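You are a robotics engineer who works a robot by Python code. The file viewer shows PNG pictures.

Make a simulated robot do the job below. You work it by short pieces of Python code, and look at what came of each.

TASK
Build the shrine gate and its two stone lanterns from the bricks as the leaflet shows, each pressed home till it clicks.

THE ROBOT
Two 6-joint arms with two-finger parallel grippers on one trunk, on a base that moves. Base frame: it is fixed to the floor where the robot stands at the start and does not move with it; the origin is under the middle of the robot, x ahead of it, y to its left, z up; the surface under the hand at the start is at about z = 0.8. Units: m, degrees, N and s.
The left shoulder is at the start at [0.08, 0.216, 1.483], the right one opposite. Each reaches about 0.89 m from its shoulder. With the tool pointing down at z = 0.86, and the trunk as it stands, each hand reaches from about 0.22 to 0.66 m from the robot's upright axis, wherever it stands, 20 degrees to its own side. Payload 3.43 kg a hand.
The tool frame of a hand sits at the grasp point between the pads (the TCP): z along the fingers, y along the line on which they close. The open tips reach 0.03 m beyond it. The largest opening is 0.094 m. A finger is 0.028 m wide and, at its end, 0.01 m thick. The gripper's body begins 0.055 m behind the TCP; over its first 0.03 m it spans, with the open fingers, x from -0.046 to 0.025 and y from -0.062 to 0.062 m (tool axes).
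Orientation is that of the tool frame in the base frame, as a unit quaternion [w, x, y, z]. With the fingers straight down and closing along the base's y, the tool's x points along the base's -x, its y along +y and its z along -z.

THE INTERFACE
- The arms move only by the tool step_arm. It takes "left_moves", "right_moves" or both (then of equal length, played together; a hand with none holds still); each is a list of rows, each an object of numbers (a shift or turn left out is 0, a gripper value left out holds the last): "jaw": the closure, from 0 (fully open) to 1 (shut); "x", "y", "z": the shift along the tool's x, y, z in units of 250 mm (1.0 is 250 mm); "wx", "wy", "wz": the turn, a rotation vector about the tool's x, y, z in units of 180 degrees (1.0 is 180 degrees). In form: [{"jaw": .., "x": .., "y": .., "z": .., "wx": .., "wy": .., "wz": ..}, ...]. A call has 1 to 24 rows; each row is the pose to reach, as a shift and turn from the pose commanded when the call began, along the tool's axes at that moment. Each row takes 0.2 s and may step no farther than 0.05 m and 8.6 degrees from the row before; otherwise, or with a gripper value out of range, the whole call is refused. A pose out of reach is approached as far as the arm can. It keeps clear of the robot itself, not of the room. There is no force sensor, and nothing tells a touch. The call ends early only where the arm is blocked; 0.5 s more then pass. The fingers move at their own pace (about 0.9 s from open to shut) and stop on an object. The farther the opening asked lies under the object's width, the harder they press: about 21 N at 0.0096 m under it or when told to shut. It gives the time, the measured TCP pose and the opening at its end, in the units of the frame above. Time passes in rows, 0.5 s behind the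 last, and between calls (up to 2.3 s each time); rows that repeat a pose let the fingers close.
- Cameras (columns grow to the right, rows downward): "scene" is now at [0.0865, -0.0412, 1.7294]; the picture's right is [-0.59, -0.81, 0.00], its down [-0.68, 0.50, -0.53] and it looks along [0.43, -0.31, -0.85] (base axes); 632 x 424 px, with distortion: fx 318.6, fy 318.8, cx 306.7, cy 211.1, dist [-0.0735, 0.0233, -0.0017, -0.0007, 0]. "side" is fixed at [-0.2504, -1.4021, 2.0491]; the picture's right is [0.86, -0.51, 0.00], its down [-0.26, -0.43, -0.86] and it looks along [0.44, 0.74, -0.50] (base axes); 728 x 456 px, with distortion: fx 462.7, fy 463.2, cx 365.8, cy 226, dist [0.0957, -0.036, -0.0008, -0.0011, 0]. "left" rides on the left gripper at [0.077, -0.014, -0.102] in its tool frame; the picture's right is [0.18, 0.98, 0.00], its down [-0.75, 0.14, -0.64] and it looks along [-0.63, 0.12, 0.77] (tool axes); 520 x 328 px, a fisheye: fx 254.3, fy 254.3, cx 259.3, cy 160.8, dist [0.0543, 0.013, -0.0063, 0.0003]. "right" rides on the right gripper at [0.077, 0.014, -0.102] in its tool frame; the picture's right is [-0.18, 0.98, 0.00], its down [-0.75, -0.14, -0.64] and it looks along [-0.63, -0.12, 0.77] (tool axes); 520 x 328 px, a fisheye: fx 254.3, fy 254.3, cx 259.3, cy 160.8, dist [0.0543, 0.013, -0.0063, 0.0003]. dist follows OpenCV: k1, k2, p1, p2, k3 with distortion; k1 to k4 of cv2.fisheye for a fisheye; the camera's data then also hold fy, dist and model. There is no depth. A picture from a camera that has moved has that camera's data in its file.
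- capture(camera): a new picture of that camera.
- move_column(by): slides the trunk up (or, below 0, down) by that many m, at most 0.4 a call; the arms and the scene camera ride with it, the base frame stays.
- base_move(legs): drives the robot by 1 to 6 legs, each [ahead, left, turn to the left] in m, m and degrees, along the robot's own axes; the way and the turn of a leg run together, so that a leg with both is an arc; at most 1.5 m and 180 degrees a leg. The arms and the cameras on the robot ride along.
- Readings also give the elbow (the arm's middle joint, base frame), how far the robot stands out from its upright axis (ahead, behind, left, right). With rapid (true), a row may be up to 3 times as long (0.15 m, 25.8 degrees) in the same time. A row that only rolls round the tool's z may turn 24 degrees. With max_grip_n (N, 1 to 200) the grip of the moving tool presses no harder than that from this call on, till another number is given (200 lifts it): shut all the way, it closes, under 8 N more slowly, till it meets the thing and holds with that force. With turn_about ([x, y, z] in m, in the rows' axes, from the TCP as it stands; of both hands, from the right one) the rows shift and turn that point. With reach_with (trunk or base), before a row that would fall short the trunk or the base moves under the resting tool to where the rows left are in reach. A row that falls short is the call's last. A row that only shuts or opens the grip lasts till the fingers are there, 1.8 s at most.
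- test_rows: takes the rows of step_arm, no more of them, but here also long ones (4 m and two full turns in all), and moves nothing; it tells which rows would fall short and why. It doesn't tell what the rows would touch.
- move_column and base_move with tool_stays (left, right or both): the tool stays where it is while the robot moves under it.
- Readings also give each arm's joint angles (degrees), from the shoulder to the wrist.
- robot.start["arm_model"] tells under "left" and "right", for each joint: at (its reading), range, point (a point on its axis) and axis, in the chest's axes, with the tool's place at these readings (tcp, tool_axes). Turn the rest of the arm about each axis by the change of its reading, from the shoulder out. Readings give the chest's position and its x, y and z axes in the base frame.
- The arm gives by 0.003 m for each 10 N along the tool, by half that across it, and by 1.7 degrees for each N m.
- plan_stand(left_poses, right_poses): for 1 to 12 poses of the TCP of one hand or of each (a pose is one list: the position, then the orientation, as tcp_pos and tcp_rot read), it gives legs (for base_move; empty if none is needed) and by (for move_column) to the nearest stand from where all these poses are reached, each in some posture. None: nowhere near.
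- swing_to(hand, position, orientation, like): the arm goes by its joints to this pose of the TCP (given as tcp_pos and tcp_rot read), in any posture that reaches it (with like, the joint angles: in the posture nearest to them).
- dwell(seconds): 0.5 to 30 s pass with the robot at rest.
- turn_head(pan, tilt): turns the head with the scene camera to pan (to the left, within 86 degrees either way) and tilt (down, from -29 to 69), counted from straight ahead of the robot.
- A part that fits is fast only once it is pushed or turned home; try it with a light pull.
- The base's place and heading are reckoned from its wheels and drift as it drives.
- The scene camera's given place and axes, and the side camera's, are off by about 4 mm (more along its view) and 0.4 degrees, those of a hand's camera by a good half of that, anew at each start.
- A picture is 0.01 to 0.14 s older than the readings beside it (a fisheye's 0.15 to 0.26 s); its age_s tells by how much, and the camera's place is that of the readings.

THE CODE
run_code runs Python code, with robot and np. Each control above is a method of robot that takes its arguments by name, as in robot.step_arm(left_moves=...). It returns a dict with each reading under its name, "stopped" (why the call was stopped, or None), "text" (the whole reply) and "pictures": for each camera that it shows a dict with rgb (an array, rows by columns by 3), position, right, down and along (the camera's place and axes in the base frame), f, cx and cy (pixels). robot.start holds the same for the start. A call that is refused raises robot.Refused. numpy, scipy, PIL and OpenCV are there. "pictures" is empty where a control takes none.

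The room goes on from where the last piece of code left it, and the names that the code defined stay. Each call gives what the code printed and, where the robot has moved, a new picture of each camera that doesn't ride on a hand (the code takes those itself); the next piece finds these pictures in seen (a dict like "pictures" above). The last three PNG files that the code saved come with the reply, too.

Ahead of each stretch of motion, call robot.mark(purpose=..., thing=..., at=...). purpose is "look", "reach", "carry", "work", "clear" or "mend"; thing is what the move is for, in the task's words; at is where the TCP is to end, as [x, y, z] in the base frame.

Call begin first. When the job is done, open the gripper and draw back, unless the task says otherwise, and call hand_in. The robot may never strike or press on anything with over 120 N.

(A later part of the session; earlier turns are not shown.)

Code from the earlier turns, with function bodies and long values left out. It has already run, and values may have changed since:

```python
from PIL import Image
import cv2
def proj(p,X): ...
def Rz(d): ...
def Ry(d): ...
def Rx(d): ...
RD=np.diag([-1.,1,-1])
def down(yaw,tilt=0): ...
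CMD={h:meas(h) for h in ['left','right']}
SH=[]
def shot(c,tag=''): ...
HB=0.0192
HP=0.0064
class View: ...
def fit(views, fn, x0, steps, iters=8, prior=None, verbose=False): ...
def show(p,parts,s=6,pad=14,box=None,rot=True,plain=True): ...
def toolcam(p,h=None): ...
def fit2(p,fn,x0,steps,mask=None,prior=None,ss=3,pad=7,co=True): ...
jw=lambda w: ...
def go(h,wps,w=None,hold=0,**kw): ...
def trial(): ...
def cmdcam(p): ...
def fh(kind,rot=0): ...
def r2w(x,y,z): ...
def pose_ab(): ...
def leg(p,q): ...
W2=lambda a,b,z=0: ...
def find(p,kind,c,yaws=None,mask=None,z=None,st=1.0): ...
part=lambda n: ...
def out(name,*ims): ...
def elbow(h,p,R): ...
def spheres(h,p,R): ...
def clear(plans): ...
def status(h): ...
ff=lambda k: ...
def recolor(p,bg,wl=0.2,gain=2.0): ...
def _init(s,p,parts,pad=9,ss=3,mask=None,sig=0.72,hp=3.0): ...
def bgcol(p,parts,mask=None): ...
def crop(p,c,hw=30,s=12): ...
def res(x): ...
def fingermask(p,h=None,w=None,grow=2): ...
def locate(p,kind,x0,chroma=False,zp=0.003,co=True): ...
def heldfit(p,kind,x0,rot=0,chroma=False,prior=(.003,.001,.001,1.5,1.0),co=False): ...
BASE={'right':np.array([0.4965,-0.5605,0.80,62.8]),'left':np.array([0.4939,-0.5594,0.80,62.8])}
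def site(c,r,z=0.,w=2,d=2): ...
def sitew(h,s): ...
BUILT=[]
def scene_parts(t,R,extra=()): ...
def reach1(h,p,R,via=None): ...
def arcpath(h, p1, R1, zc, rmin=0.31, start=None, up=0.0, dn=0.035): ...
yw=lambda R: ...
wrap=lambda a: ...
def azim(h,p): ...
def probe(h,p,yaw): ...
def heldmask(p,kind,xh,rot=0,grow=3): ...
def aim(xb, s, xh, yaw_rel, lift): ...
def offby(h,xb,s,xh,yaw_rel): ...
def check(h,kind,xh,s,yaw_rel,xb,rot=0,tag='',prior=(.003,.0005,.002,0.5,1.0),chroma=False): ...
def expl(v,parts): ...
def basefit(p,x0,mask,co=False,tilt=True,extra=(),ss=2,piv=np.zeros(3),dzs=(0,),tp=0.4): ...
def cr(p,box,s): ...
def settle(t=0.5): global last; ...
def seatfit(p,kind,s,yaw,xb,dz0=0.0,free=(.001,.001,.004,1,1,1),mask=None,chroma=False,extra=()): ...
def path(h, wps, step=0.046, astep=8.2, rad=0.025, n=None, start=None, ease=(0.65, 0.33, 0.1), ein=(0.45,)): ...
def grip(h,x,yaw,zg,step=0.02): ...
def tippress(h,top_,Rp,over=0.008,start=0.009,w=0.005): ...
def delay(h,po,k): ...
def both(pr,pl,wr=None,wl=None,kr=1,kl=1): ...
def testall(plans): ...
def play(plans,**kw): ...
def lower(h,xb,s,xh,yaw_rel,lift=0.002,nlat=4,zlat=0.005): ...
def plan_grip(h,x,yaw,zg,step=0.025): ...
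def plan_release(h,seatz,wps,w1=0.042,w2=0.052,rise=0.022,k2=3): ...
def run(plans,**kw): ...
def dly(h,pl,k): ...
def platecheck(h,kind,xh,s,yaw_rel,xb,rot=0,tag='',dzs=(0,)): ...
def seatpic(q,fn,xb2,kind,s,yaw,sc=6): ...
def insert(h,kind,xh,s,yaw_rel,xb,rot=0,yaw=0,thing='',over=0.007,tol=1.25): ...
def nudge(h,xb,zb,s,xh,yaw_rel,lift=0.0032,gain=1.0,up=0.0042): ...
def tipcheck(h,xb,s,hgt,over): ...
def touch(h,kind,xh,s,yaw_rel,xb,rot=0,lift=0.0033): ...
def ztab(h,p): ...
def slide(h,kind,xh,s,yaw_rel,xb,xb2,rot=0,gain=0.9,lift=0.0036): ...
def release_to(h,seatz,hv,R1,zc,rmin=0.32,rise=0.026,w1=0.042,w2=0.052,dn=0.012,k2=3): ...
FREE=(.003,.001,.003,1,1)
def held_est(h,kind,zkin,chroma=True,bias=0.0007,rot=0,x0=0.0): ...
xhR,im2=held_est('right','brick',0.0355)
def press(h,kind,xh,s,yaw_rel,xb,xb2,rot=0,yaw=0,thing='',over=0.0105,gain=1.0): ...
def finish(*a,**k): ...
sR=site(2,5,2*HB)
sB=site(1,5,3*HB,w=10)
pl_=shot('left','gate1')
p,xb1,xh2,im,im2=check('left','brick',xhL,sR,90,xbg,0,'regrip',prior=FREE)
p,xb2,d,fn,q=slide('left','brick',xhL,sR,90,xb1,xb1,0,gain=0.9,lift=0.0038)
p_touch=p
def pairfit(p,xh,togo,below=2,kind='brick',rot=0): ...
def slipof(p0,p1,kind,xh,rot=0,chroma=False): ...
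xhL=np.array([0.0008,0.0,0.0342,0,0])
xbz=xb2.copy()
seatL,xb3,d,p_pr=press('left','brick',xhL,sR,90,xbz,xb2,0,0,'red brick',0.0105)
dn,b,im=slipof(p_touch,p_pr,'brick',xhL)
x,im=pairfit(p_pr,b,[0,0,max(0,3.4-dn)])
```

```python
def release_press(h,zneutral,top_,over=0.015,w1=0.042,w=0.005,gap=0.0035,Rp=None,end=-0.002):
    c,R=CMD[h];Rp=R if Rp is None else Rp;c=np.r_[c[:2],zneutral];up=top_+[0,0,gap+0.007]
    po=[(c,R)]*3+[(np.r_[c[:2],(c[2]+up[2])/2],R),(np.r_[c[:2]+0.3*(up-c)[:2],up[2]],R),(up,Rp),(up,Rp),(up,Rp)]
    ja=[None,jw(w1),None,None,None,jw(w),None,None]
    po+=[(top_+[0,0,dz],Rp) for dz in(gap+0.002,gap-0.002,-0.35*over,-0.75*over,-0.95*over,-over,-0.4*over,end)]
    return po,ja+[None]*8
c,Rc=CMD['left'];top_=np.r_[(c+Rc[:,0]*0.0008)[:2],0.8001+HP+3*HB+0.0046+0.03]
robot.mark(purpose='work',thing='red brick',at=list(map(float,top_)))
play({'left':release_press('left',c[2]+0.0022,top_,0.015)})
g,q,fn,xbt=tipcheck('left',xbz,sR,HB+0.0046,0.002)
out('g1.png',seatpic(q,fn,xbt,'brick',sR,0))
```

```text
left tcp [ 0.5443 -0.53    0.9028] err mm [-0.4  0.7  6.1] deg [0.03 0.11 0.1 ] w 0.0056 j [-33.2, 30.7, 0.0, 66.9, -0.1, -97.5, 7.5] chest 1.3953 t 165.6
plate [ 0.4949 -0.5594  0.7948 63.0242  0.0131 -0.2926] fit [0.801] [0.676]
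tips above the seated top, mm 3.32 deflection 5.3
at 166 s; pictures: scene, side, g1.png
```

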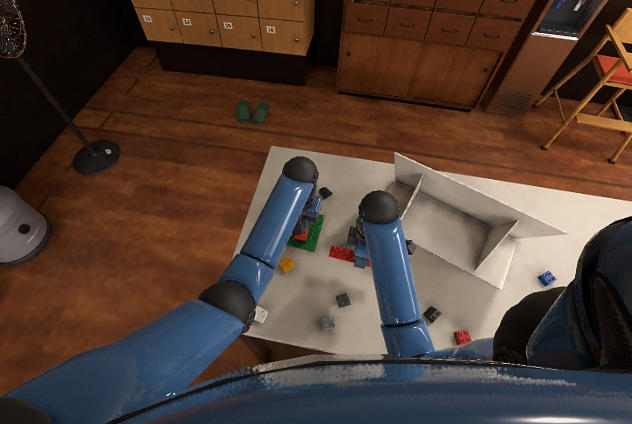

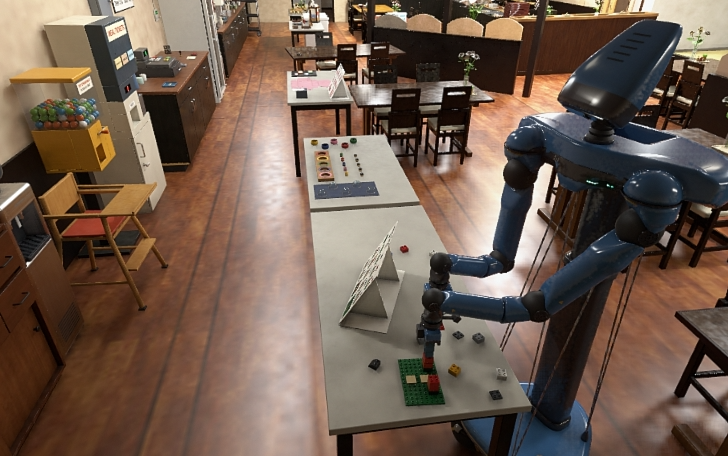

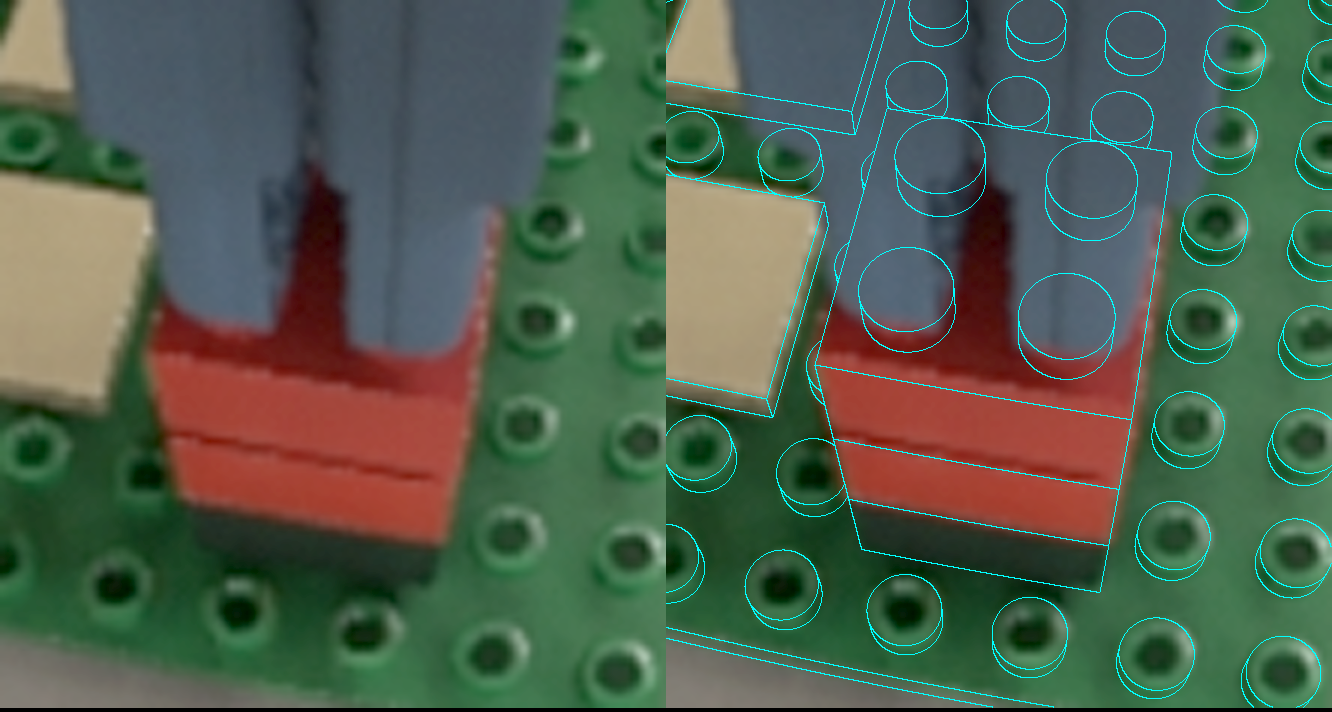

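```python
print([(i,s_['cam'][0],s_['tag']) for i,s_ in enumerate(SH)][82:])
B0=list(BUILT);print([(k,np.round(s*1000).tolist()) for k,s,y in B0])
def relfit(i,s,nb,xh0):
    p=SH[i];h=p['cam'];BUILT[:]=B0[:nb]
    import io,contextlib
    with contextlib.redirect_stdout(io.StringIO()):
        xh,_=heldfit(p,'brick',xh0,0,prior=(.004,.0005,.005,0.3,0.05),co=False)
        m=fingermask(p)&heldmask(p,'brick',xh)
        xb=BASE[h].copy();xb[2]-=p['tcp'][0][2]-p['cmd'][0][2]-(0.002 if h=='right' else 0.0005)
        xb2,fn,q=basefit(p,xb,m,piv=s,dzs=(0.0015,0,-.0015))
    c,Rc=p['cmd'];st=Rc.T@(np.array(xb2[:3])+Rz(xb2[3])@s-c)*1000
    BUILT[:]=B0
    print(i,h[0],p['tag'],'site in tool',np.round(st,2),'tilt',np.round(xb2[4:],2),'yaw',round(wrap(xb2[3]+90-yw(Rc)),2),'held',np.round(xh[:3]*1000,2),'diff',np.round(st-xh[:3]*1000,2))
for i in(58,59): relfit(i,site(8,5,HB),4,[-.001,0,.036,0,0])
for i in(63,64,65): relfit(i,site(2,5,HB),5,[0,0,.0378,0,0])
for i in(71,72,73,74): relfit(i,site(8,5,2*HB),6,[-.002,0,.0375,0,0])
for i in(77,78): relfit(i,sR,7,[.002,0,.034,0,0])
for i in(85,86,87): relfit(i,sR,7,[.0005,0,.034,0,0])
```

```text
[(82, 'l', 'gate1'), (83, 'l', 'hover mend'), (84, 'r', 'wait beam'), (85, 'l', 'regrip'), (86, 'l', 'slide'), (87, 'l', 'pressed'), (88, 'l', 'tip')]
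[('tile', [-0.0, 32.0, 6.0]), ('tile', [-0.0, -16.0, 6.0]), ('brick', [-48.0, -32.0, 6.0]), ('brick', [48.0, -32.0, 6.0]), ('brick', [-48.0, -32.0, 26.0]), ('brick', [48.0, -32.0, 26.0]), ('brick', [-48.0, -32.0, 45.0])]
58 l touch site in tool [-1.75 -0.39 39.91] tilt [ 0.13 -0.13] yaw -0.26 held [-1.22 -0.1  36.19] diff [-0.54 -0.3   3.72]
59 l pressed site in tool [-0.56 -0.22 35.97] tilt [ 0.25 -0.26] yaw -0.08 held [-1.14 -0.12 36.21] diff [ 0.58 -0.1  -0.25]
63 r touch site in tool [-1.52  0.02 41.63] tilt [-0.15 -0.44] yaw -0.04 held [-0.12 -0.06 37.92] diff [-1.4   0.08  3.71]
64 r slide site in tool [-0.35  0.58 41.6 ] tilt [-0.11 -0.36] yaw -0.04 held [-0.24 -0.05 38.1 ] diff [-0.11  0.63  3.5 ]
65 r pressed site in tool [ 0.45 -0.07 37.54] tilt [-0.2  -0.37] yaw -0.08 held [-0.17 -0.09 38.05] diff [ 0.62  0.03 -0.51]
71 l touch site in tool [-1.1   1.13 40.45] tilt [ 0.01 -0.23] yaw 0.0 held [-2.34  0.06 37.84] diff [1.23 1.07 2.6 ]
72 l pressed site in tool [-1.81  0.32 40.09] tilt [ 0.01 -0.53] yaw -0.0 held [-2.94  0.21 38.81] diff [1.13 0.1  1.27]
73 l sweep site in tool [-1.8   0.26 39.95] tilt [-0.05 -0.25] yaw -0.02 held [-2.9   0.15 38.57] diff [1.11 0.11 1.37]
74 l pressed site in tool [-1.61  0.23 39.09] tilt [-0.06 -0.47] yaw -0.09 held [-2.78  0.17 37.8 ] diff [1.17 0.06 1.29]
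77 r touch site in tool [ 2.07  0.36 37.77] tilt [ 0.   -0.44] yaw -0.06 held [ 1.66 -0.2  35.31] diff [0.42 0.56 2.46]
78 r pressed site in tool [ 2.04 -0.21 34.94] tilt [-0.12 -0.72] yaw 0.02 held [ 2.13 -0.22 32.61] diff [-0.09  0.01  2.33]
85 l regrip site in tool [-0.6 -0.7 38.1] tilt [-0.04 -0.04] yaw 0.02 held [ 0.83  0.02 34.3 ] diff [-1.43 -0.71  3.8 ]
86 l slide site in tool [ 0.24 -0.59 37.63] tilt [-0.08 -0.01] yaw 0.02 held [-0.34  0.23 35.85] diff [ 0.57 -0.83  1.78]
87 l pressed site in tool [ 0.62  0.22 35.02] tilt [-0.1  -0.32] yaw 0.05 held [-0.07  0.25 33.28] diff [ 0.69 -0.03  1.73]
at 166 s; pictures: none, as the robot has not moved
```

```python
relfit(75,site(8,5,2*HB),6,[-.0028,0,.0375,0,0])
for i in list(range(27,31))+list(range(33,38))+list(range(40,44))+list(range(48,56))+[58,59,63,64,65,71,72,73,74,75,77,78,85,86,87,88]:
    p=SH[i];print(i,p['cam'][0],p['tag'],'cmd',np.round(p['cmd'][0]*1000,1),'err',np.round((p['tcp'][0]-p['cmd'][0])*1000,1),'w',p['w'],'age',p.get('age_s'))
def cropb(i,s=6):
    p=SH[i];uv=proj(toolcam(p),np.array([[0.016,0,0.036]]))[0];u,v=int(uv[0]),int(uv[1])
    a=p['rgb'][v-28:v+28,u-42:u+42][::-1,::-1];a=cv2.resize(a,None,fx=s,fy=s,interpolation=cv2.INTER_CUBIC);a=(255*(a/255.)**0.65).astype(np.uint8).copy()
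    cv2.putText(a,str(i)+' '+p['tag'],(5,22),0,0.8,(255,255,255),2);return a
L=[71,72,73,74,75,58,59,64,65,77,78,87]
Image.fromarray(np.vstack([np.hstack([cropb(i) for i in L[k:k+3]]) for k in range(0,12,3)])).save('g1.png')
```

```text
75 l pressed site in tool [-0.53 -0.16 34.75] tilt [ 0.11 -0.24] yaw 0.16 held [-1.97  0.08 36.78] diff [ 1.44 -0.24 -2.03]
27 r b cmd [ 463.7 -543.1  842.2] err [-0.5 -2.7  2.3] w 0.031 age 0.164
28 r down tan1 cmd [ 463.8 -543.1  837.6] err [ 0.6 -2.6  2.9] w 0.031 age 0.185
29 r released tan1 cmd [ 464.7 -543.6  850. ] err [ 1.1 -4.1  1. ] w 0.0401 age 0.178
30 r press tan1 cmd [ 464.7 -543.6  833. ] err [ 0.9 -1.8  9. ] w 0.0061 age 0.18
33 r down tan2 cmd [ 509.5 -564.   838.6] err [ 0.4 -2.5  2.5] w 0.0309 age 0.156
34 r down tan2 cmd [ 508.6 -565.6  838.2] err [-0.2 -5.7  3.9] w 0.0309 age 0.161
35 r slid tan2 cmd [ 508.8 -563.9  839.6] err [-0.1 -5.   1. ] w 0.0309 age 0.167
36 r released tan2 cmd [ 509.3 -563.5  850.5] err [ 2.5 -1.3  1.4] w 0.04 age 0.171
37 r press tan2 cmd [ 508.  -564.   833.5] err [ 0.7 -3.6  9.4] w 0.0063 age 0.165
40 l down b2 cmd [ 500.8 -617.3  849.1] err [0.2 0.2 1.4] w 0.0304 age 0.225
41 l down b2 cmd [ 502.  -618.2  849.9] err [ 0.1 -0.2  0.3] w 0.0304 age 0.24
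42 l press b2 cmd [ 501.2 -617.8  838.9] err [-1.   1.4  7.6] w 0.0304 age 0.233
43 l pull b2 cmd [ 501.2 -617.8  847.4] err [-2.3  0.7 -1.5] w 0.0304 age 0.247
48 r lead-in cmd [ 546.2 -529.2  845.3] err [ 1.6 -4.5  2.1] w 0.0307 age 0.185
49 r pressed cmd [ 545.8 -528.9  836.5] err [ 1.7 -5.2 10.6] w 0.0307 age 0.155
50 r pressed2 cmd [ 545.8 -528.9  836.5] err [ 1.7 -5.2 10.6] w 0.0307 age 0.167
51 r lead-in cmd [ 544.3 -528.6  844.6] err [ 1.5 -4.2  2.9] w 0.0307 age 0.173
52 r pressed cmd [ 544.6 -528.4  835.1] err [-0.  -4.2 11.1] w 0.0307 age 0.166
53 r released black1 cmd [ 544.6 -528.4  845.6] err [ 1.7 -3.2  1.6] w 0.0413 age 0.169
54 r above black1 cmd [ 544.6 -528.4  868.4] err [ 1.7 -5.5  3.2] w 0.0413 age 0.171
55 r tip cmd [ 545.4 -527.   853.4] err [ 0.6 -5.8  5.8] w 0.0053 age 0.176
58 l touch cmd [ 504.7 -618.4  865.7] err [-0.4  0.3  0.6] w 0.0304 age 0.238
59 l pressed cmd [ 504.1 -617.8  854.4] err [-0.5 -0.3  7.4] w 0.0304 age 0.243
63 r touch cmd [ 547.3 -527.6  865.1] err [-0.5 -3.6  3.2] w 0.0307 age 0.161
64 r slide cmd [ 546.  -526.9  865.4] err [ 1.2 -4.2  1.1] w 0.0307 age 0.163
65 r pressed cmd [ 545.3 -527.2  853.8] err [ 0.6 -4.3  9.7] w 0.0307 age 0.168
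71 l touch cmd [ 504.2 -617.   884.9] err [-0.5  0.7  0.7] w 0.0306 age 0.224
72 l pressed cmd [ 504.1 -618.1  873.6] err [-0.4  1.3 11.6] w 0.0307 age 0.253
73 l sweep cmd [ 502.6 -618.1  883.4] err [-0.1  0.8  3.1] w 0.0306 age 0.237
74 l pressed cmd [ 503.1 -618.1  871.1] err [0.2 1.8 8.6] w 0.0307 age 0.23
75 l pressed cmd [ 503.1 -618.1  877.1] err [0.1 1.9 2.6] w 0.0306 age 0.232
77 r touch cmd [ 542.8 -526.2  880.3] err [ 1.4 -3.6  2.4] w 0.0306 age 0.173
78 r pressed cmd [ 542.4 -526.4  875. ] err [-0.3 -4.1  5.7] w 0.0306 age 0.18
85 l regrip cmd [ 544.8 -532.2  882.8] err [-0.4 -0.5  0.3] w 0.0307 age 0.237
86 l slide cmd [ 544.3 -531.1  882.7] err [0.1 0.5 0.5] w 0.0307 age 0.24
87 l pressed cmd [ 544.  -530.3  877.1] err [-0.2 -1.4  2.3] w 0.0307 age 0.247
88 l tip cmd [ 544.7 -530.7  896.7] err [-0.4  0.7  6.1] w 0.0056 age 0.23
at 166 s; pictures: g1.png
```

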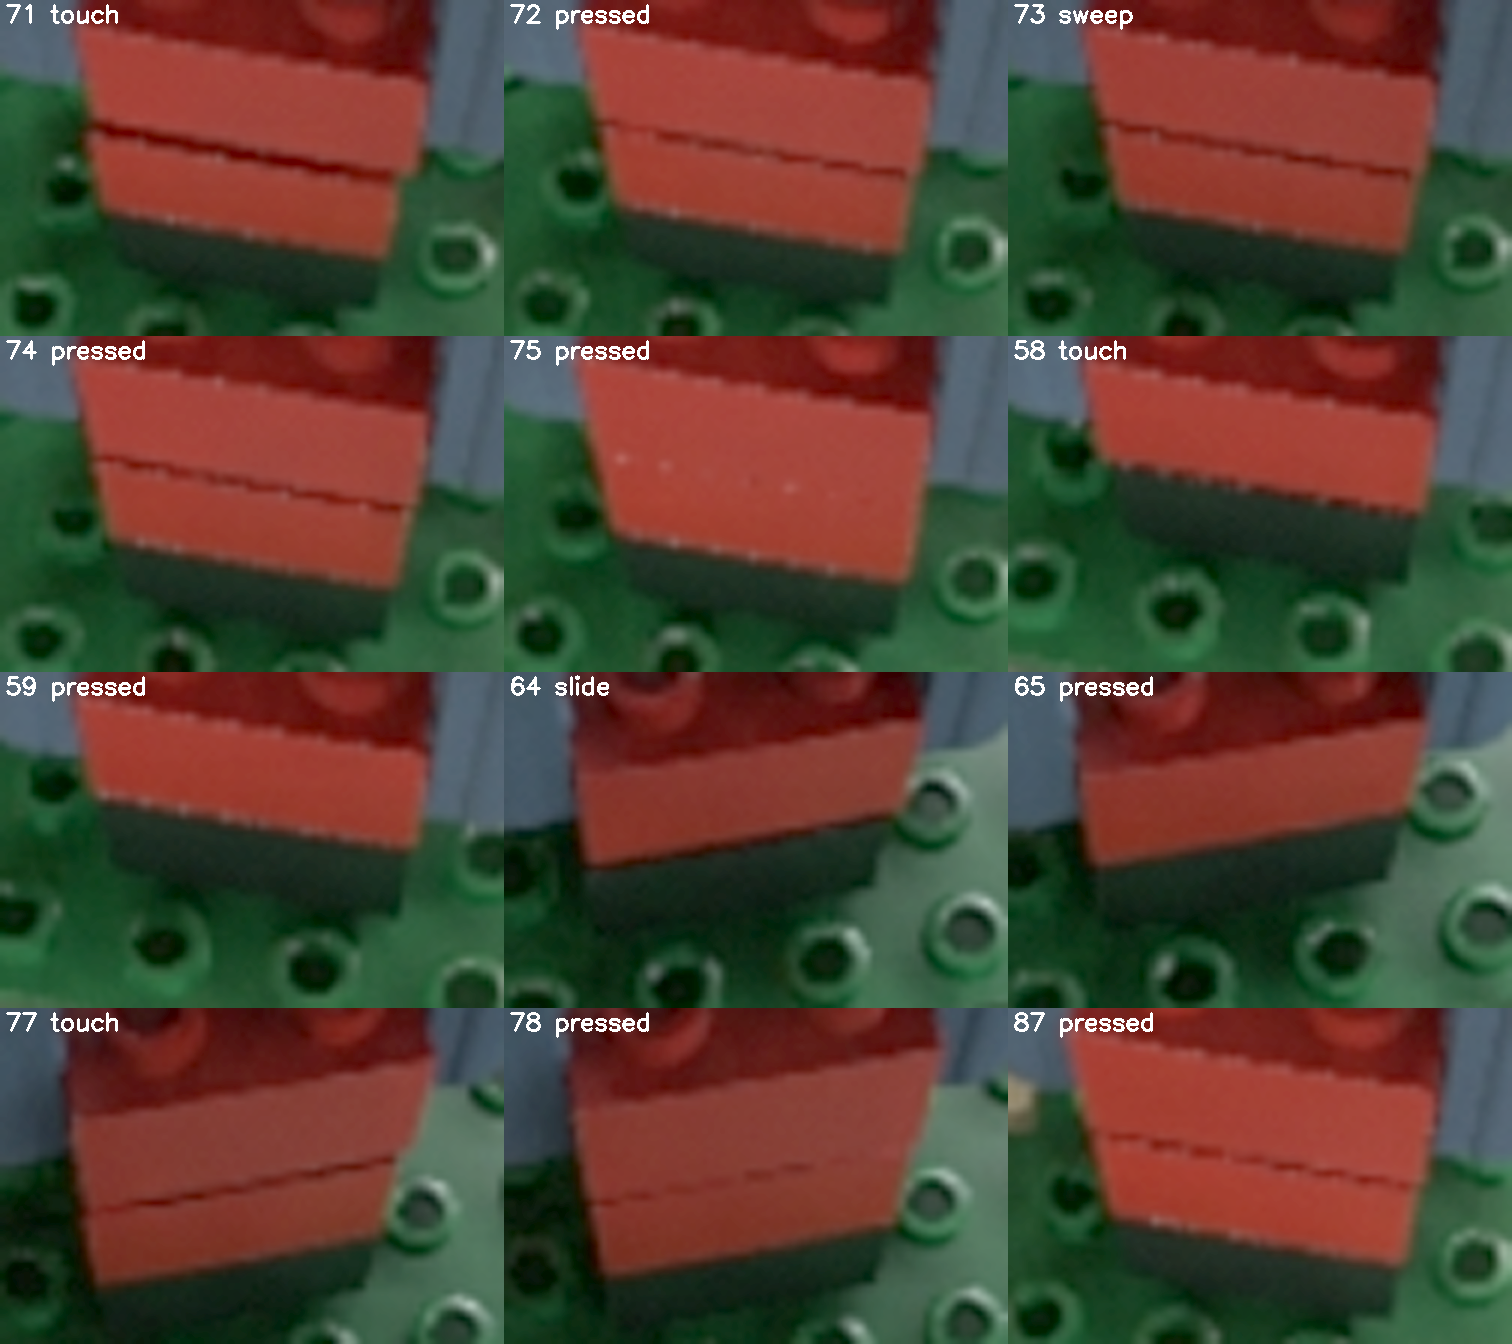

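```python
c,Rc=CMD['left'];dx=-Rc[:,0]*0.0023
po=[(c+dx*t,Rc) for t in(0.25,0.6,0.9,1.0)]
t2=np.r_[(c+dx*0.8)[:2],top_[2]]
po+=[(np.r_[(c+dx)[:2],top_[2]-0.005],Rc),(t2+[0,0,-0.0085],Rc),(t2+[0,0,-0.0105],Rc),(t2+[0,0,-0.011],Rc)]
robot.mark(purpose='mend',thing='red brick',at=list(map(float,t2)))
play({'left':(po,None)})
g,q,fn,xbt=tipcheck('left',xbz,sR,HB+0.0046,0.0095)
out('g1.png',seatpic(q,fn,xbt,'brick',sR,0))
```

```text
left tcp [ 0.5429 -0.5284  0.902 ] err mm [-0.2  1.4 14.3] deg [ 0.25  0.06 -0.01] w 0.0056 j [-33.2, 31.4, 0.0, 65.4, 0.1, -96.7, 7.4] chest 1.3946 t 167.4
plate [ 0.4936 -0.5587  0.7859 63.1668 -0.2153 -0.3725] fit [0.793] [0.687]
tips above the seated top, mm 3.23 deflection 14.2
at 167 s; pictures: scene, side, g1.png
```

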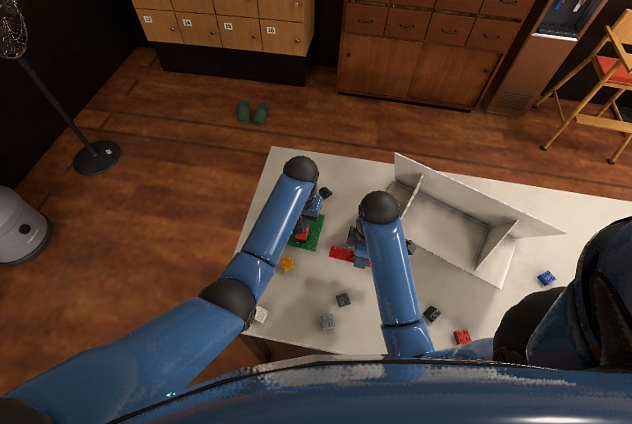

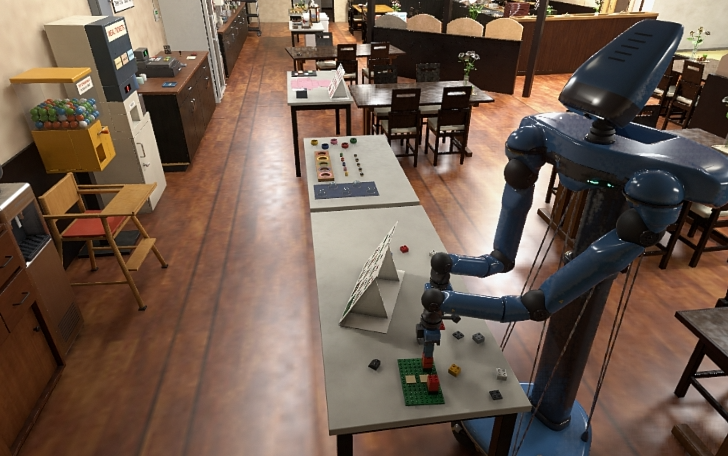

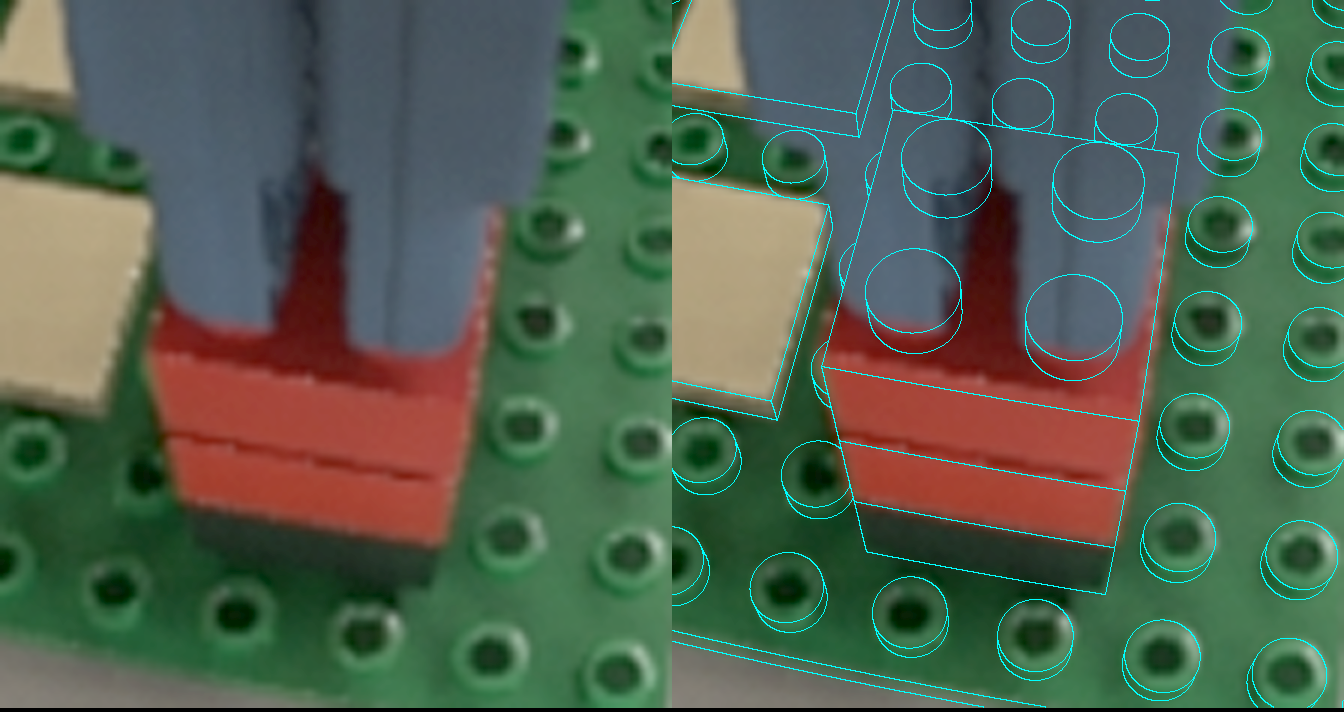

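```python
g,q,fn,xbt=tipcheck('left',xbz,sR,HB+0.0046,0.0095)
r=robot.capture(camera='left');print(r['text'][:1500])
out('g1.png',seatpic(q,fn,xbt,'brick',sR,0))
```

```text
plate [ 0.4936 -0.5588  0.7859 63.1588 -0.1963 -0.3666] fit [0.793] [0.686]
tips above the seated top, mm 3.22 deflection 14.2
taken
at 167 s; pictures: g1.png
```

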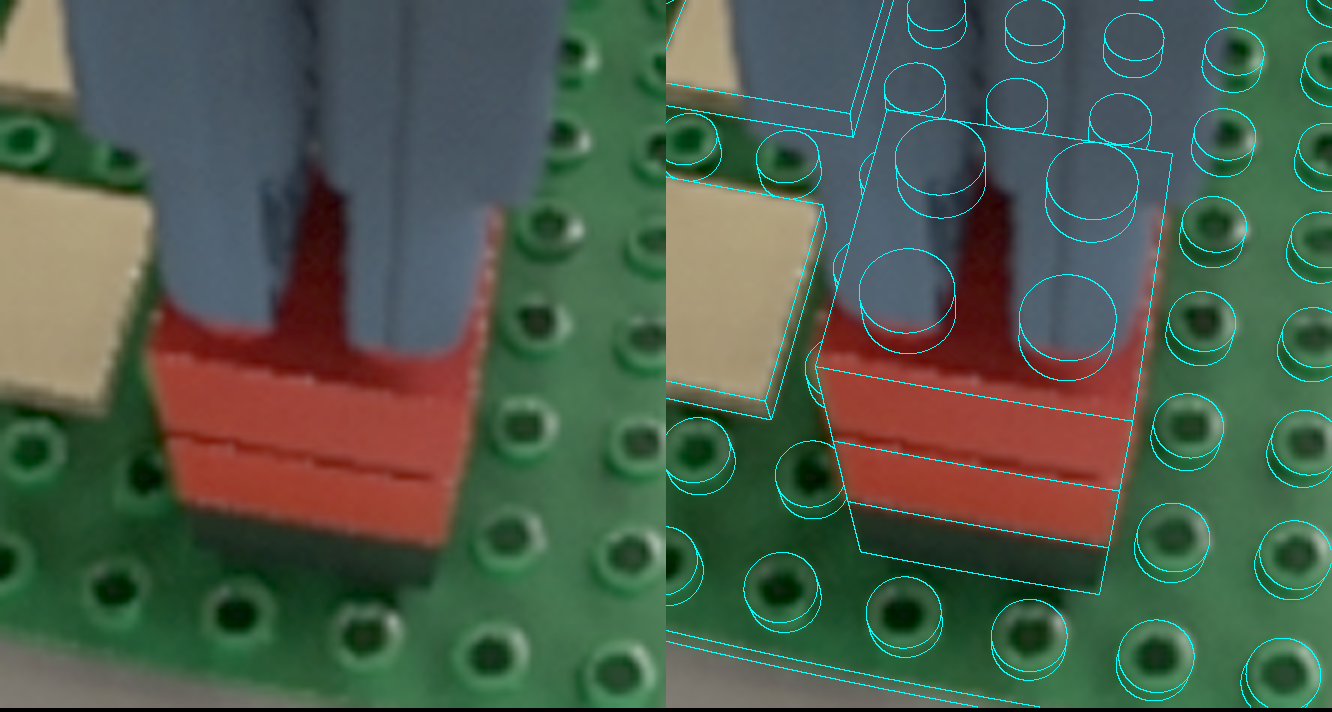

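```python
import io,contextlib
def quiet(f,*a,**k):
    with contextlib.redirect_stdout(io.StringIO()): return f(*a,**k)
def sitetool(p,s,kind,xh,rot=0,xb=None):
    h=p['cam'];m=fingermask(p)&heldmask(p,kind,xh,rot)
    if xb is None: xb=BASE[h].copy();xb[2]-=p['tcp'][0][2]-p['cmd'][0][2]-(0.002 if h=='right' else 0.0005)
    xb2,fn,q=quiet(basefit,p,xb,m,piv=s,dzs=(0.0015,0,-.0015))
    c,Rc=p['cmd'];return Rc.T@(np.array(xb2[:3])+Rz(xb2[3])@s-c),xb2
def heldx(p,kind,x0,z,rot=0,chroma=False):
    x,im=quiet(heldfit,p,kind,[x0,0,z,0,0],rot,prior=(.004,.0005,1e-5,0.3,0.05),chroma=chroma);return x,im
def cal(i,s,nb,x0,gap):
    p=SH[i];BUILT[:]=B0[:nb]
    st,xb2=sitetool(p,s,'brick',[x0,0,0.036,0,0]);BUILT[:]=B0
    x,_=heldx(p,'brick',x0,st[2]-gap)
    print(i,p['cam'][0],p['tag'],'site',np.round(st*1000,2),'held',np.round(x[:3]*1000,2),'to go',np.round((st-x[:3])*1000,2))
G=0.0042
cal(58,site(8,5,HB),4,-.001,G);cal(59,site(8,5,HB),4,-.001,0)
cal(64,site(2,5,HB),5,0,G);cal(65,site(2,5,HB),5,0,0)
for i in(72,74): cal(i,site(8,5,2*HB),6,-.0012,G)
cal(75,site(8,5,2*HB),6,-.001,0)
for i in(77,78): cal(i,sR,7,.0028,G)
for i in(85,86,87): cal(i,sR,7,.001,G)
```

```text
58 l touch site [-1.76 -0.4  39.92] held [-0.98 -0.12 35.72] to go [-0.77 -0.28  4.2 ]
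59 l pressed site [-0.56 -0.22 35.96] held [-1.   -0.14 35.96] to go [ 0.44 -0.08 -0.  ]
64 r slide site [-0.34  0.58 41.56] held [ 0.13  0.03 37.36] to go [-0.47  0.54  4.2 ]
65 r pressed site [ 0.45 -0.07 37.53] held [ 0.1  -0.03 37.53] to go [ 0.35 -0.04 -0.  ]
72 l pressed site [-1.81  0.31 40.09] held [-1.41 -0.07 35.89] to go [-0.4   0.38  4.2 ]
74 l pressed site [-1.61  0.24 39.07] held [-1.21 -0.13 34.87] to go [-0.41  0.37  4.2 ]
75 l pressed site [-0.52 -0.16 34.74] held [-0.69 -0.18 34.74] to go [ 0.17  0.02 -0.  ]
77 r touch site [ 2.06  0.36 37.77] held [ 2.58 -0.03 33.57] to go [-0.51  0.39  4.2 ]
78 r pressed site [ 2.05 -0.21 34.91] held [ 3.26 -0.02 30.71] to go [-1.22 -0.19  4.2 ]
85 l regrip site [-0.6  -0.7  38.09] held [ 1.06 -0.03 33.89] to go [-1.66 -0.67  4.2 ]
86 l slide site [ 0.24 -0.6  37.62] held [ 0.99 -0.01 33.42] to go [-0.75 -0.59  4.2 ]
87 l pressed site [ 0.63  0.22 35.  ] held [ 1.29  0.03 30.8 ] to go [-0.67  0.18  4.2 ]
at 167 s; pictures: none, as the robot has not moved
```

```python
XB=0.00032
c,Rc=CMD['left'];zg=0.8836
Z=lambda z:(np.r_[c[:2],z],Rc)
po=[Z(0.897),Z(0.9045),Z(0.907),Z(0.907),Z(0.907),Z(0.904),Z(0.895),Z(0.886),Z(zg)]+[Z(zg)]*4
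ja=[None,None,jw(0.046)]+[None]*6+[1.0]*4
robot.mark(purpose='mend',thing='red brick',at=list(map(float,Z(zg)[0])))
play({'left':(po,ja)})
p=shot('left','regrip2')
st,xb2=sitetool(p,sR,'brick',[0.003,0,0.034,0,0]);xhL,im=heldx(p,'brick',0.003,st[2]-G)
tg=st-xhL[:3]-[XB,0,0];print('site',st*1000,'held',xhL,'to go',tg*1000,'yaw',wrap(xb2[3]+90-yw(Rc)))
out('g1.png',im)
```

```text
left tcp [ 0.5417 -0.5297  0.8835] err mm [-1.4  0.1 -0.1] deg [ 0.14 -0.39 -0.03] w 0.0312 j [-33.2, 31.1, 0.0, 62.8, 0.2, -94.1, 7.3] chest 1.395 t 170.8
site [ 0.6352 -0.1444 37.2333] held [ 0.0009 -0.0003  0.033  -0.3973 -0.0579] to go [-0.5854  0.1273  4.1988] yaw 0.128912546386033
at 171 s; pictures: scene, side, g1.png
```

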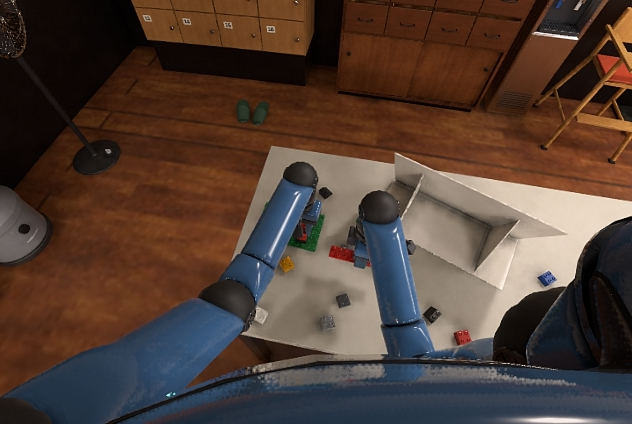

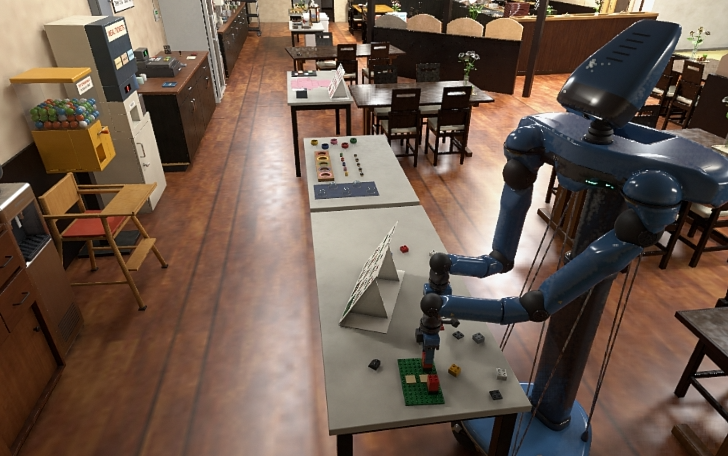

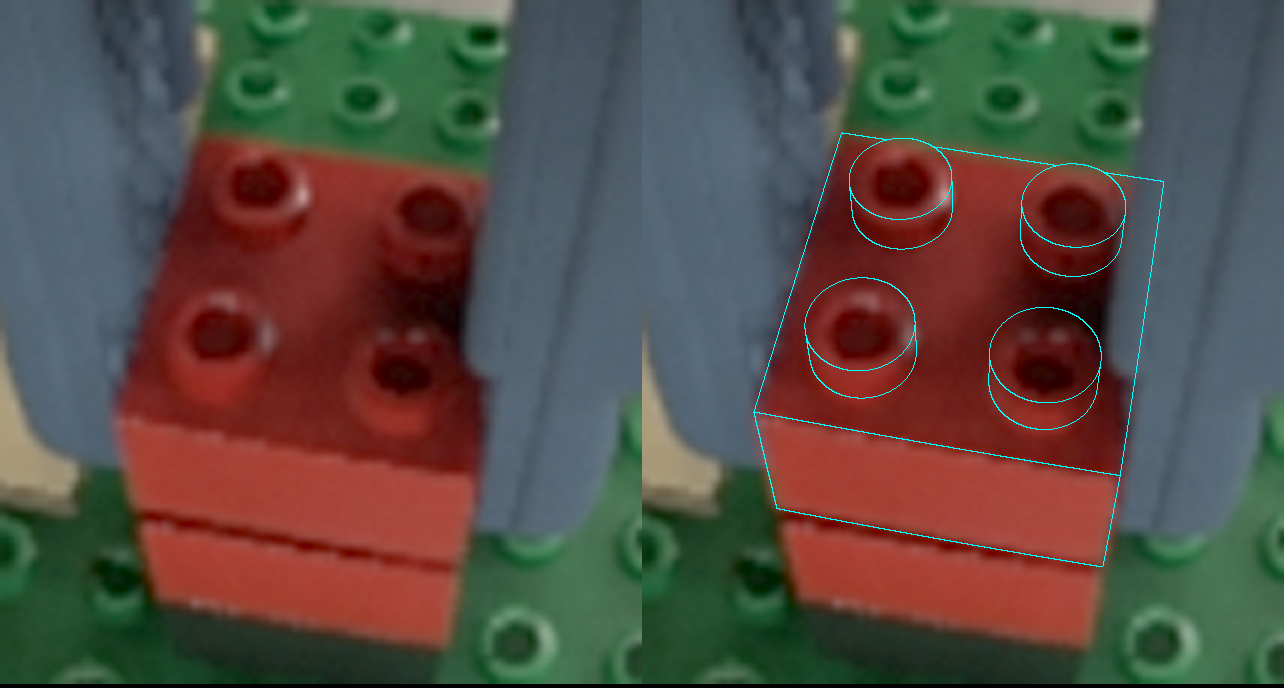

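```python
def measure(h,kind,s,xh,yaw_rel,rot=0,contact=True,tag='touch',chroma=False,gap=None):
    p=shot(h,tag);st,xb2=sitetool(p,s,kind,xh,rot)
    z=st[2]-(G if gap is None else gap) if contact else xh[2]
    x,im=heldx(p,kind,xh[0]+0.55*(xh[2]-z),z,rot,chroma)
    tg=st-x[:3]-[XB,0,0];dy=wrap(xb2[3]+yaw_rel-yw(CMD[h][1]))-x[3]*0
    print(tag,'site',np.round(st*1000,2),'held',np.round(x[:3]*1000,2),'held yaw',round(x[3],2),'TO GO',np.round(tg*1000,2),'yaw',round(dy,2),'tilt',np.round(xb2[4:],2))
    return dict(p=p,st=st,xb=xb2,xh=x,tg=tg,dy=dy,im=im)
def shift(h,d,lift=0.0009,dyaw=0,dz=0):
    c,Rc=CMD[h];w=Rc@np.r_[d[:2],0];R=lambda t:Rz(dyaw*t)@Rc
    play({h:([(c+[0,0,lift]+w*0.15,R(.15)),(c+[0,0,lift]+w*0.55,R(.55)),(c+[0,0,lift]+w*0.9,R(.9)),(c+w+[0,0,0.5*lift+0.5*dz],R(1)),(c+w+[0,0,dz],R(1))],None)})
def push(h,zseat,over=0.008,d=(0,0),thing='brick'):
    c,Rc=CMD[h];w=Rc@np.r_[d[:2],0];seat=np.r_[(c+w)[:2],zseat]
    robot.mark(purpose='work',thing=thing,at=list(map(float,seat)))
    po=([(c+w*0.6,Rc),(c+w,Rc)] if np.linalg.norm(w)>2e-4 else [])+[(seat+[0,0,dz],Rc) for dz in(0.001,-0.35*over,-0.75*over,-0.95*over,-over,-over)]
    play({h:(po,None)});return seat
def verify(h,kind,s,m0,rot=0,chroma=False):
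    p=shot(h,'pressed');st,xb2=sitetool(p,s,kind,m0['xh'],rot)
    pr=(.004,.0005,.005,0.3,0.05)
    a,_=quiet(heldfit,m0['p'],kind,m0['xh'],rot,prior=pr,chroma=chroma);b,im=quiet(heldfit,p,kind,a,rot,prior=pr,chroma=chroma)
    # slip from the shift across the line of sight, which is well seen
    sl=((b[0]-a[0])+0.55*(b[2]-a[2]))/-0.55
    dn=m0['st'][2]-st[2];dr=m0['p']['tcp'][0][2]-p['tcp'][0][2]
    print('hand down by picture %.1f, by reading %.1f; slip %.1f (depth fit %.1f) mm; sideways'%(dn*1000,dr*1000,sl*1000,(a[2]-b[2])*1000),np.round((st-m0['st'])[:2]*1000,2))
    c,Rc=p['cmd'];R=Rx(xb2[4])@Ry(xb2[5])@Rz(xb2[3]);R0=Rz(xb2[3])
    fn=lambda x,i=0:scene_parts(np.array(x[:3])+R0@s-R@s,R)
    return p,xb2,fn,dn-sl
shift('left',[-0.0007,0.0001])
m0=measure('left','brick',sR,xhL,90)
ims=[m0['im']]
if np.linalg.norm(m0['tg'][:2])<0.0005:
    seatL=push('left',CMD['left'][0][2]-G,0.008,thing='red brick')
    p,xb3,fn,dn=verify('left','brick',sR,m0);ims.append(seatpic(cmdcam(p),fn,xb3,'brick',sR,0))
out('g1.png',*ims)
```

```text
left tcp [ 0.5421 -0.5287  0.8826] err mm [-0.3  0.9 -1. ] deg [ 0.14 -0.39 -0.03] w 0.0312 j [-33.1, 31.2, 0.0, 62.8, 0.2, -94.2, 7.3] chest 1.395 t 171.9
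touch site [ 0.64 -0.17 37.37] held [ 0.58 -0.12 33.17] held yaw -0.24 TO GO [-0.26 -0.05  4.2 ] yaw 0.17 tilt [ 0.31 -0.15]
left tcp [ 0.5412 -0.5302  0.8787] err mm [-1.2 -0.6  7.3] deg [ 0.   -0.47 -0.03] w 0.0312 j [-33.1, 31.7, 0.0, 60.8, 0.3, -92.8, 7.3] chest 1.3947 t 173.2
hand down by picture 3.2, by reading 3.9; slip -0.9 (depth fit 1.6) mm; sideways [0.1  0.04]
at 173 s; pictures: scene, side, g1.png
```

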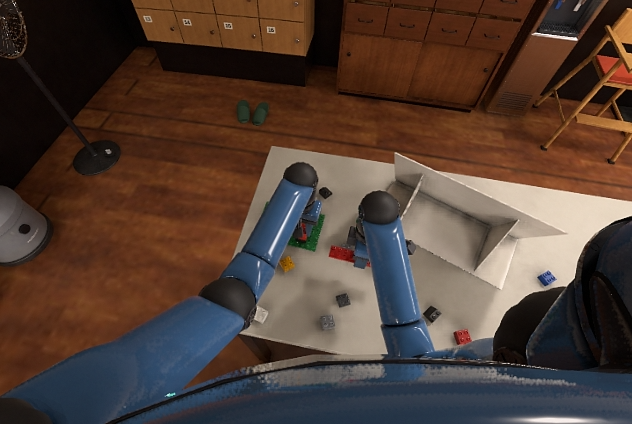

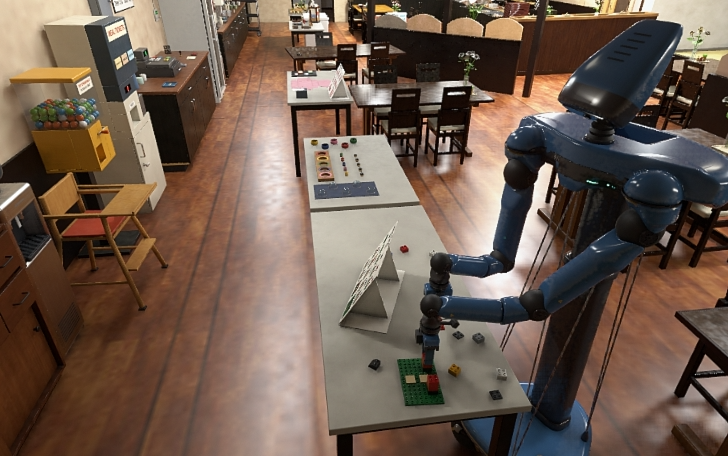

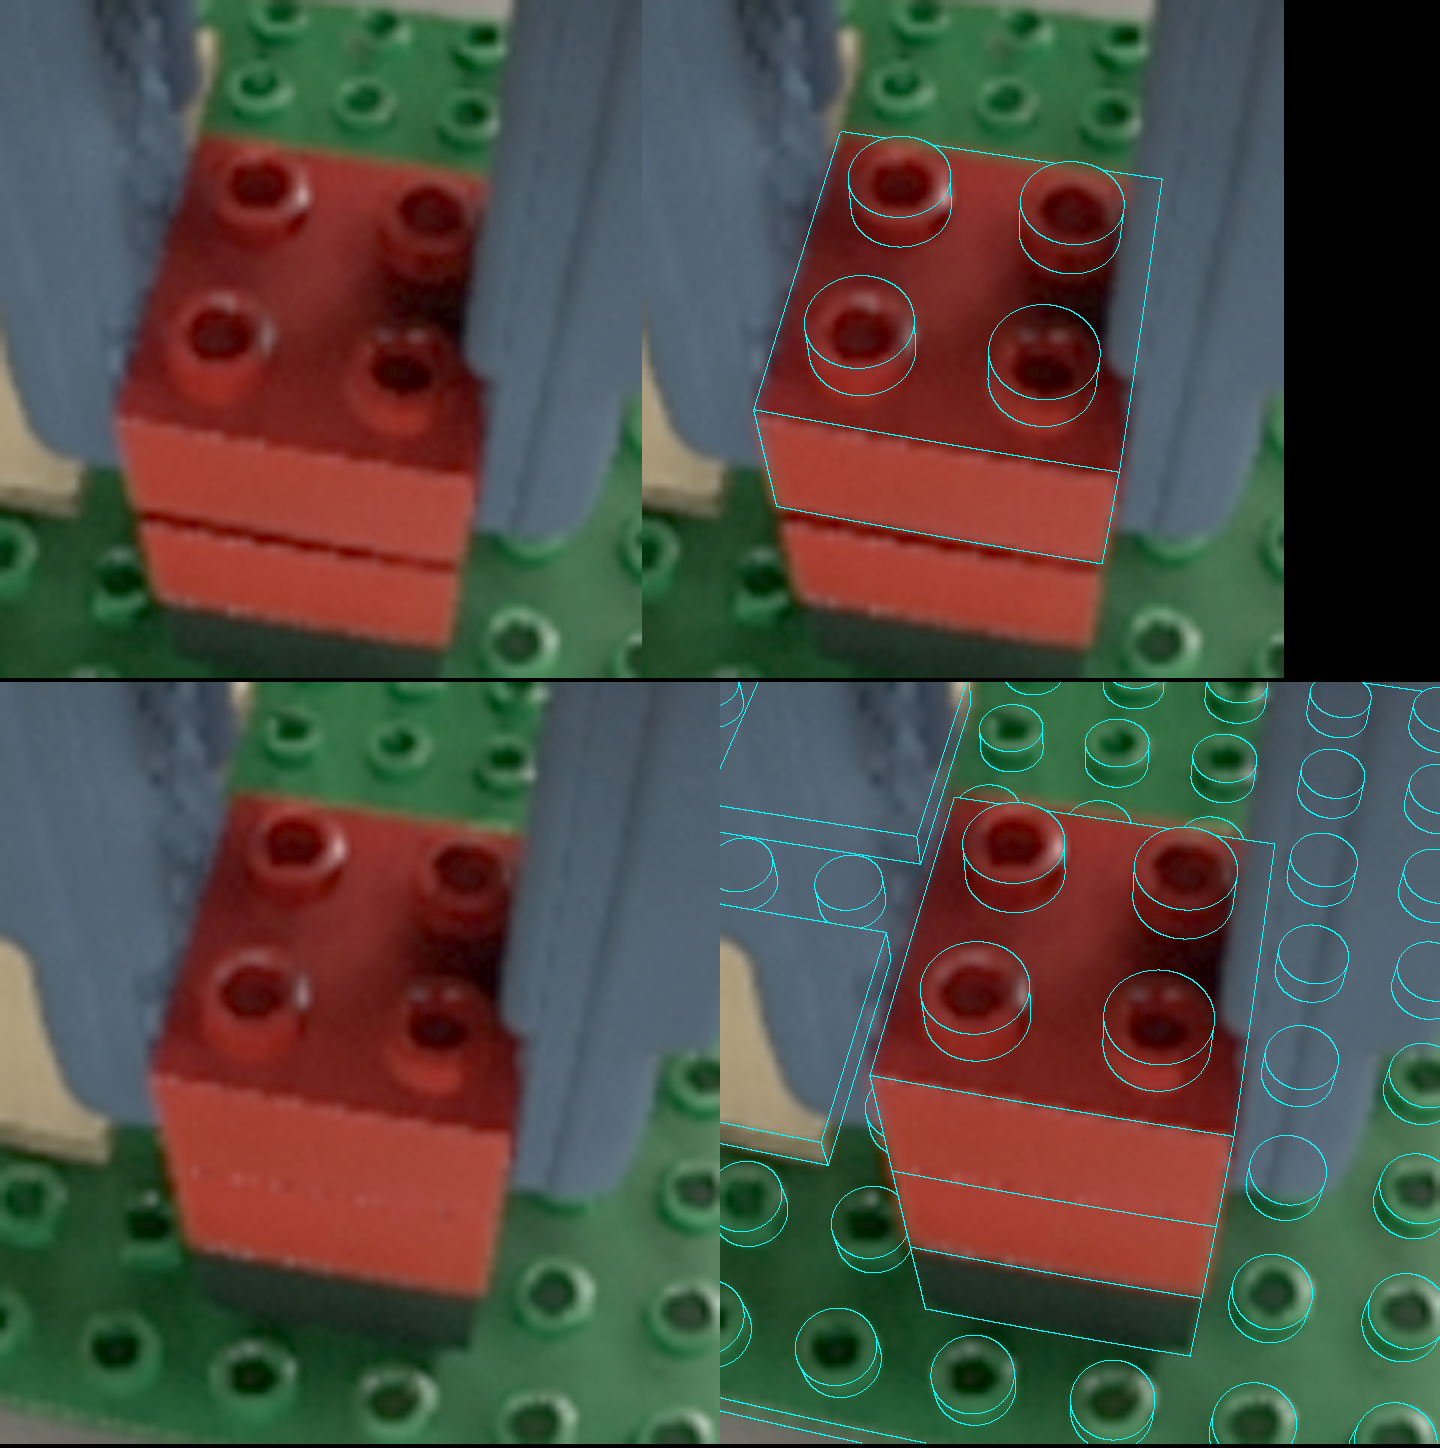

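```python
BUILT.append(('brick',sR,0));print(len(BUILT))
BASE['left']=np.array([0.4945,-0.5595,0.8001,63.1])
t=BASE['left'][:3];R=Rz(BASE['left'][3])
pts=np.array([t+R@(site(c,5,3*HB)+[dx,-0.016,0]) for c in(2,8) for dx in(-.016,.016)])
fm=fingermask(pl_)
for pos in[(0.645,-0.725),(0.66,-0.71),(0.63,-0.74)]:
  for z in(0.895,0.92,0.95):
    row=[]
    for y in(130,150,170,180,190,200):
        pq=dict(pl_);pq['cmd']=(np.r_[pos,z],down(y));uv=proj(cmdcam(pq),pts).round().astype(int)
        row.append(''.join('v' if 0<=u<520 and 0<=v<328 and fm[v,u] else '.' for u,v in uv))
    print(pos,z,row)
```

```text
8
(0.645, -0.725) 0.895 ['....', '....', '.v..', 'vv..', 'vv..', 'v..v']
(0.645, -0.725) 0.92 ['....', '....', '.v..', 'vv..', 'vv..', 'vv.v']
(0.645, -0.725) 0.95 ['....', '....', '.v..', 'vv..', 'vv.v', 'vvvv']
(0.66, -0.71) 0.895 ['....', '....', '....', '.v..', 'vv..', 'v...']
(0.66, -0.71) 0.92 ['....', '....', '....', '.v..', 'vv..', 'vv..']
(0.66, -0.71) 0.95 ['....', '....', '....', 'vv..', 'vv..', 'vv.v']
(0.63, -0.74) 0.895 ['....', '....', 'vv..', 'vv..', 'v...', '...v']
(0.63, -0.74) 0.92 ['....', '....', '.v..', 'vv..', 'vv.v', 'v.vv']
(0.63, -0.74) 0.95 ['....', '....', 'vv..', 'vv..', 'vv.v', 'vvvv']
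at 173 s; pictures: none, as the robot has not moved
```

```python
WL=np.array([0.645,-0.725,0.945])
c,Rc=CMD['left'];c=np.r_[c[:2],seatL[2]]
poL=[(c,Rc)]*3+path('left',[(c+[0,0,0.034],Rc),(np.r_[c[:2]+0.35*(WL-c)[:2],0.935],down(168)),(WL,down(199.5))],start=(c,Rc),ein=(0.3,),rad=0.018)
jaL=[None,jw(0.044)]+[None]*(len(poL)-2);jaL[6]=jw(0.052)
xbR=np.array([0.4916,-0.5535,0.7997,63.5]);xhB=np.array([-0.0012,0.0001,0.0300,0,0])
pp,Rp=aim(xbR,sB,xhB+[XB,0,0,0,0],180,0.0075);print(pp)
c,Rc=CMD['right']
poR=path('right',[(np.r_[c[:2]+0.85*(pp-c)[:2],0.919],Rp),(pp+[0,0,0.009],Rp),(pp,Rp)])
plans={'left':(poL,jaL),'right':dly('right',(poR,None),6)}
A=plans['right'][0];B=plans['left'][0];n=max(len(A),len(B));A=A+[A[-1]]*(n-len(A));B=B+[B[-1]]*(n-len(B))
dmin=min(min(np.linalg.norm((a[0]+a[1][:,0]*t-b[0])[:2]) for t in np.linspace(-.08,.08,17)) for a,b in zip(A,B));print(dmin);assert dmin>0.08
robot.mark(purpose='carry',thing='red beam',at=list(map(float,pp)))
run(plans);settle()
mB=measure('right','beam',sB,xhB,180,contact=False,tag='hover beam')
pl3=shot('left','gate2')
Image.fromarray(pl3['rgb'][::-1,::-1][60:260,300:520]).resize((1320,1200),Image.BICUBIC).save('g1.png')
```

```text
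[ 0.5205 -0.5669  0.9012]
0.11550168991276029
{'left': 12, 'right': 14} {'leaf': 0.141, 'arms': 0.045}
Traceback (most recent call last):
  File "code108", line 13, in <module>
    run(plans);settle()
    ~~~^^^^^^^
  File "code59", line 15, in run
    return play(plans,**kw)
  File "code54", line 7, in play
    if 'short' in t or 'in reach' not in t: raise RuntimeError(t)
                                            ^^^^^^^^^^^^^^^^^^^^^
RuntimeError: left hand would fall short: row 9, 10, 11, 12, 13, 14 (row 9: joint 5 at its end (1 is at the shoulder); short by 0.021 m and 4.0 degrees; the last pose is in reach with the trunk moved by 0.05 m; with reach_with the robot looks for a place from which the rows are in reach)
at 173 s; pictures: scene, side
```

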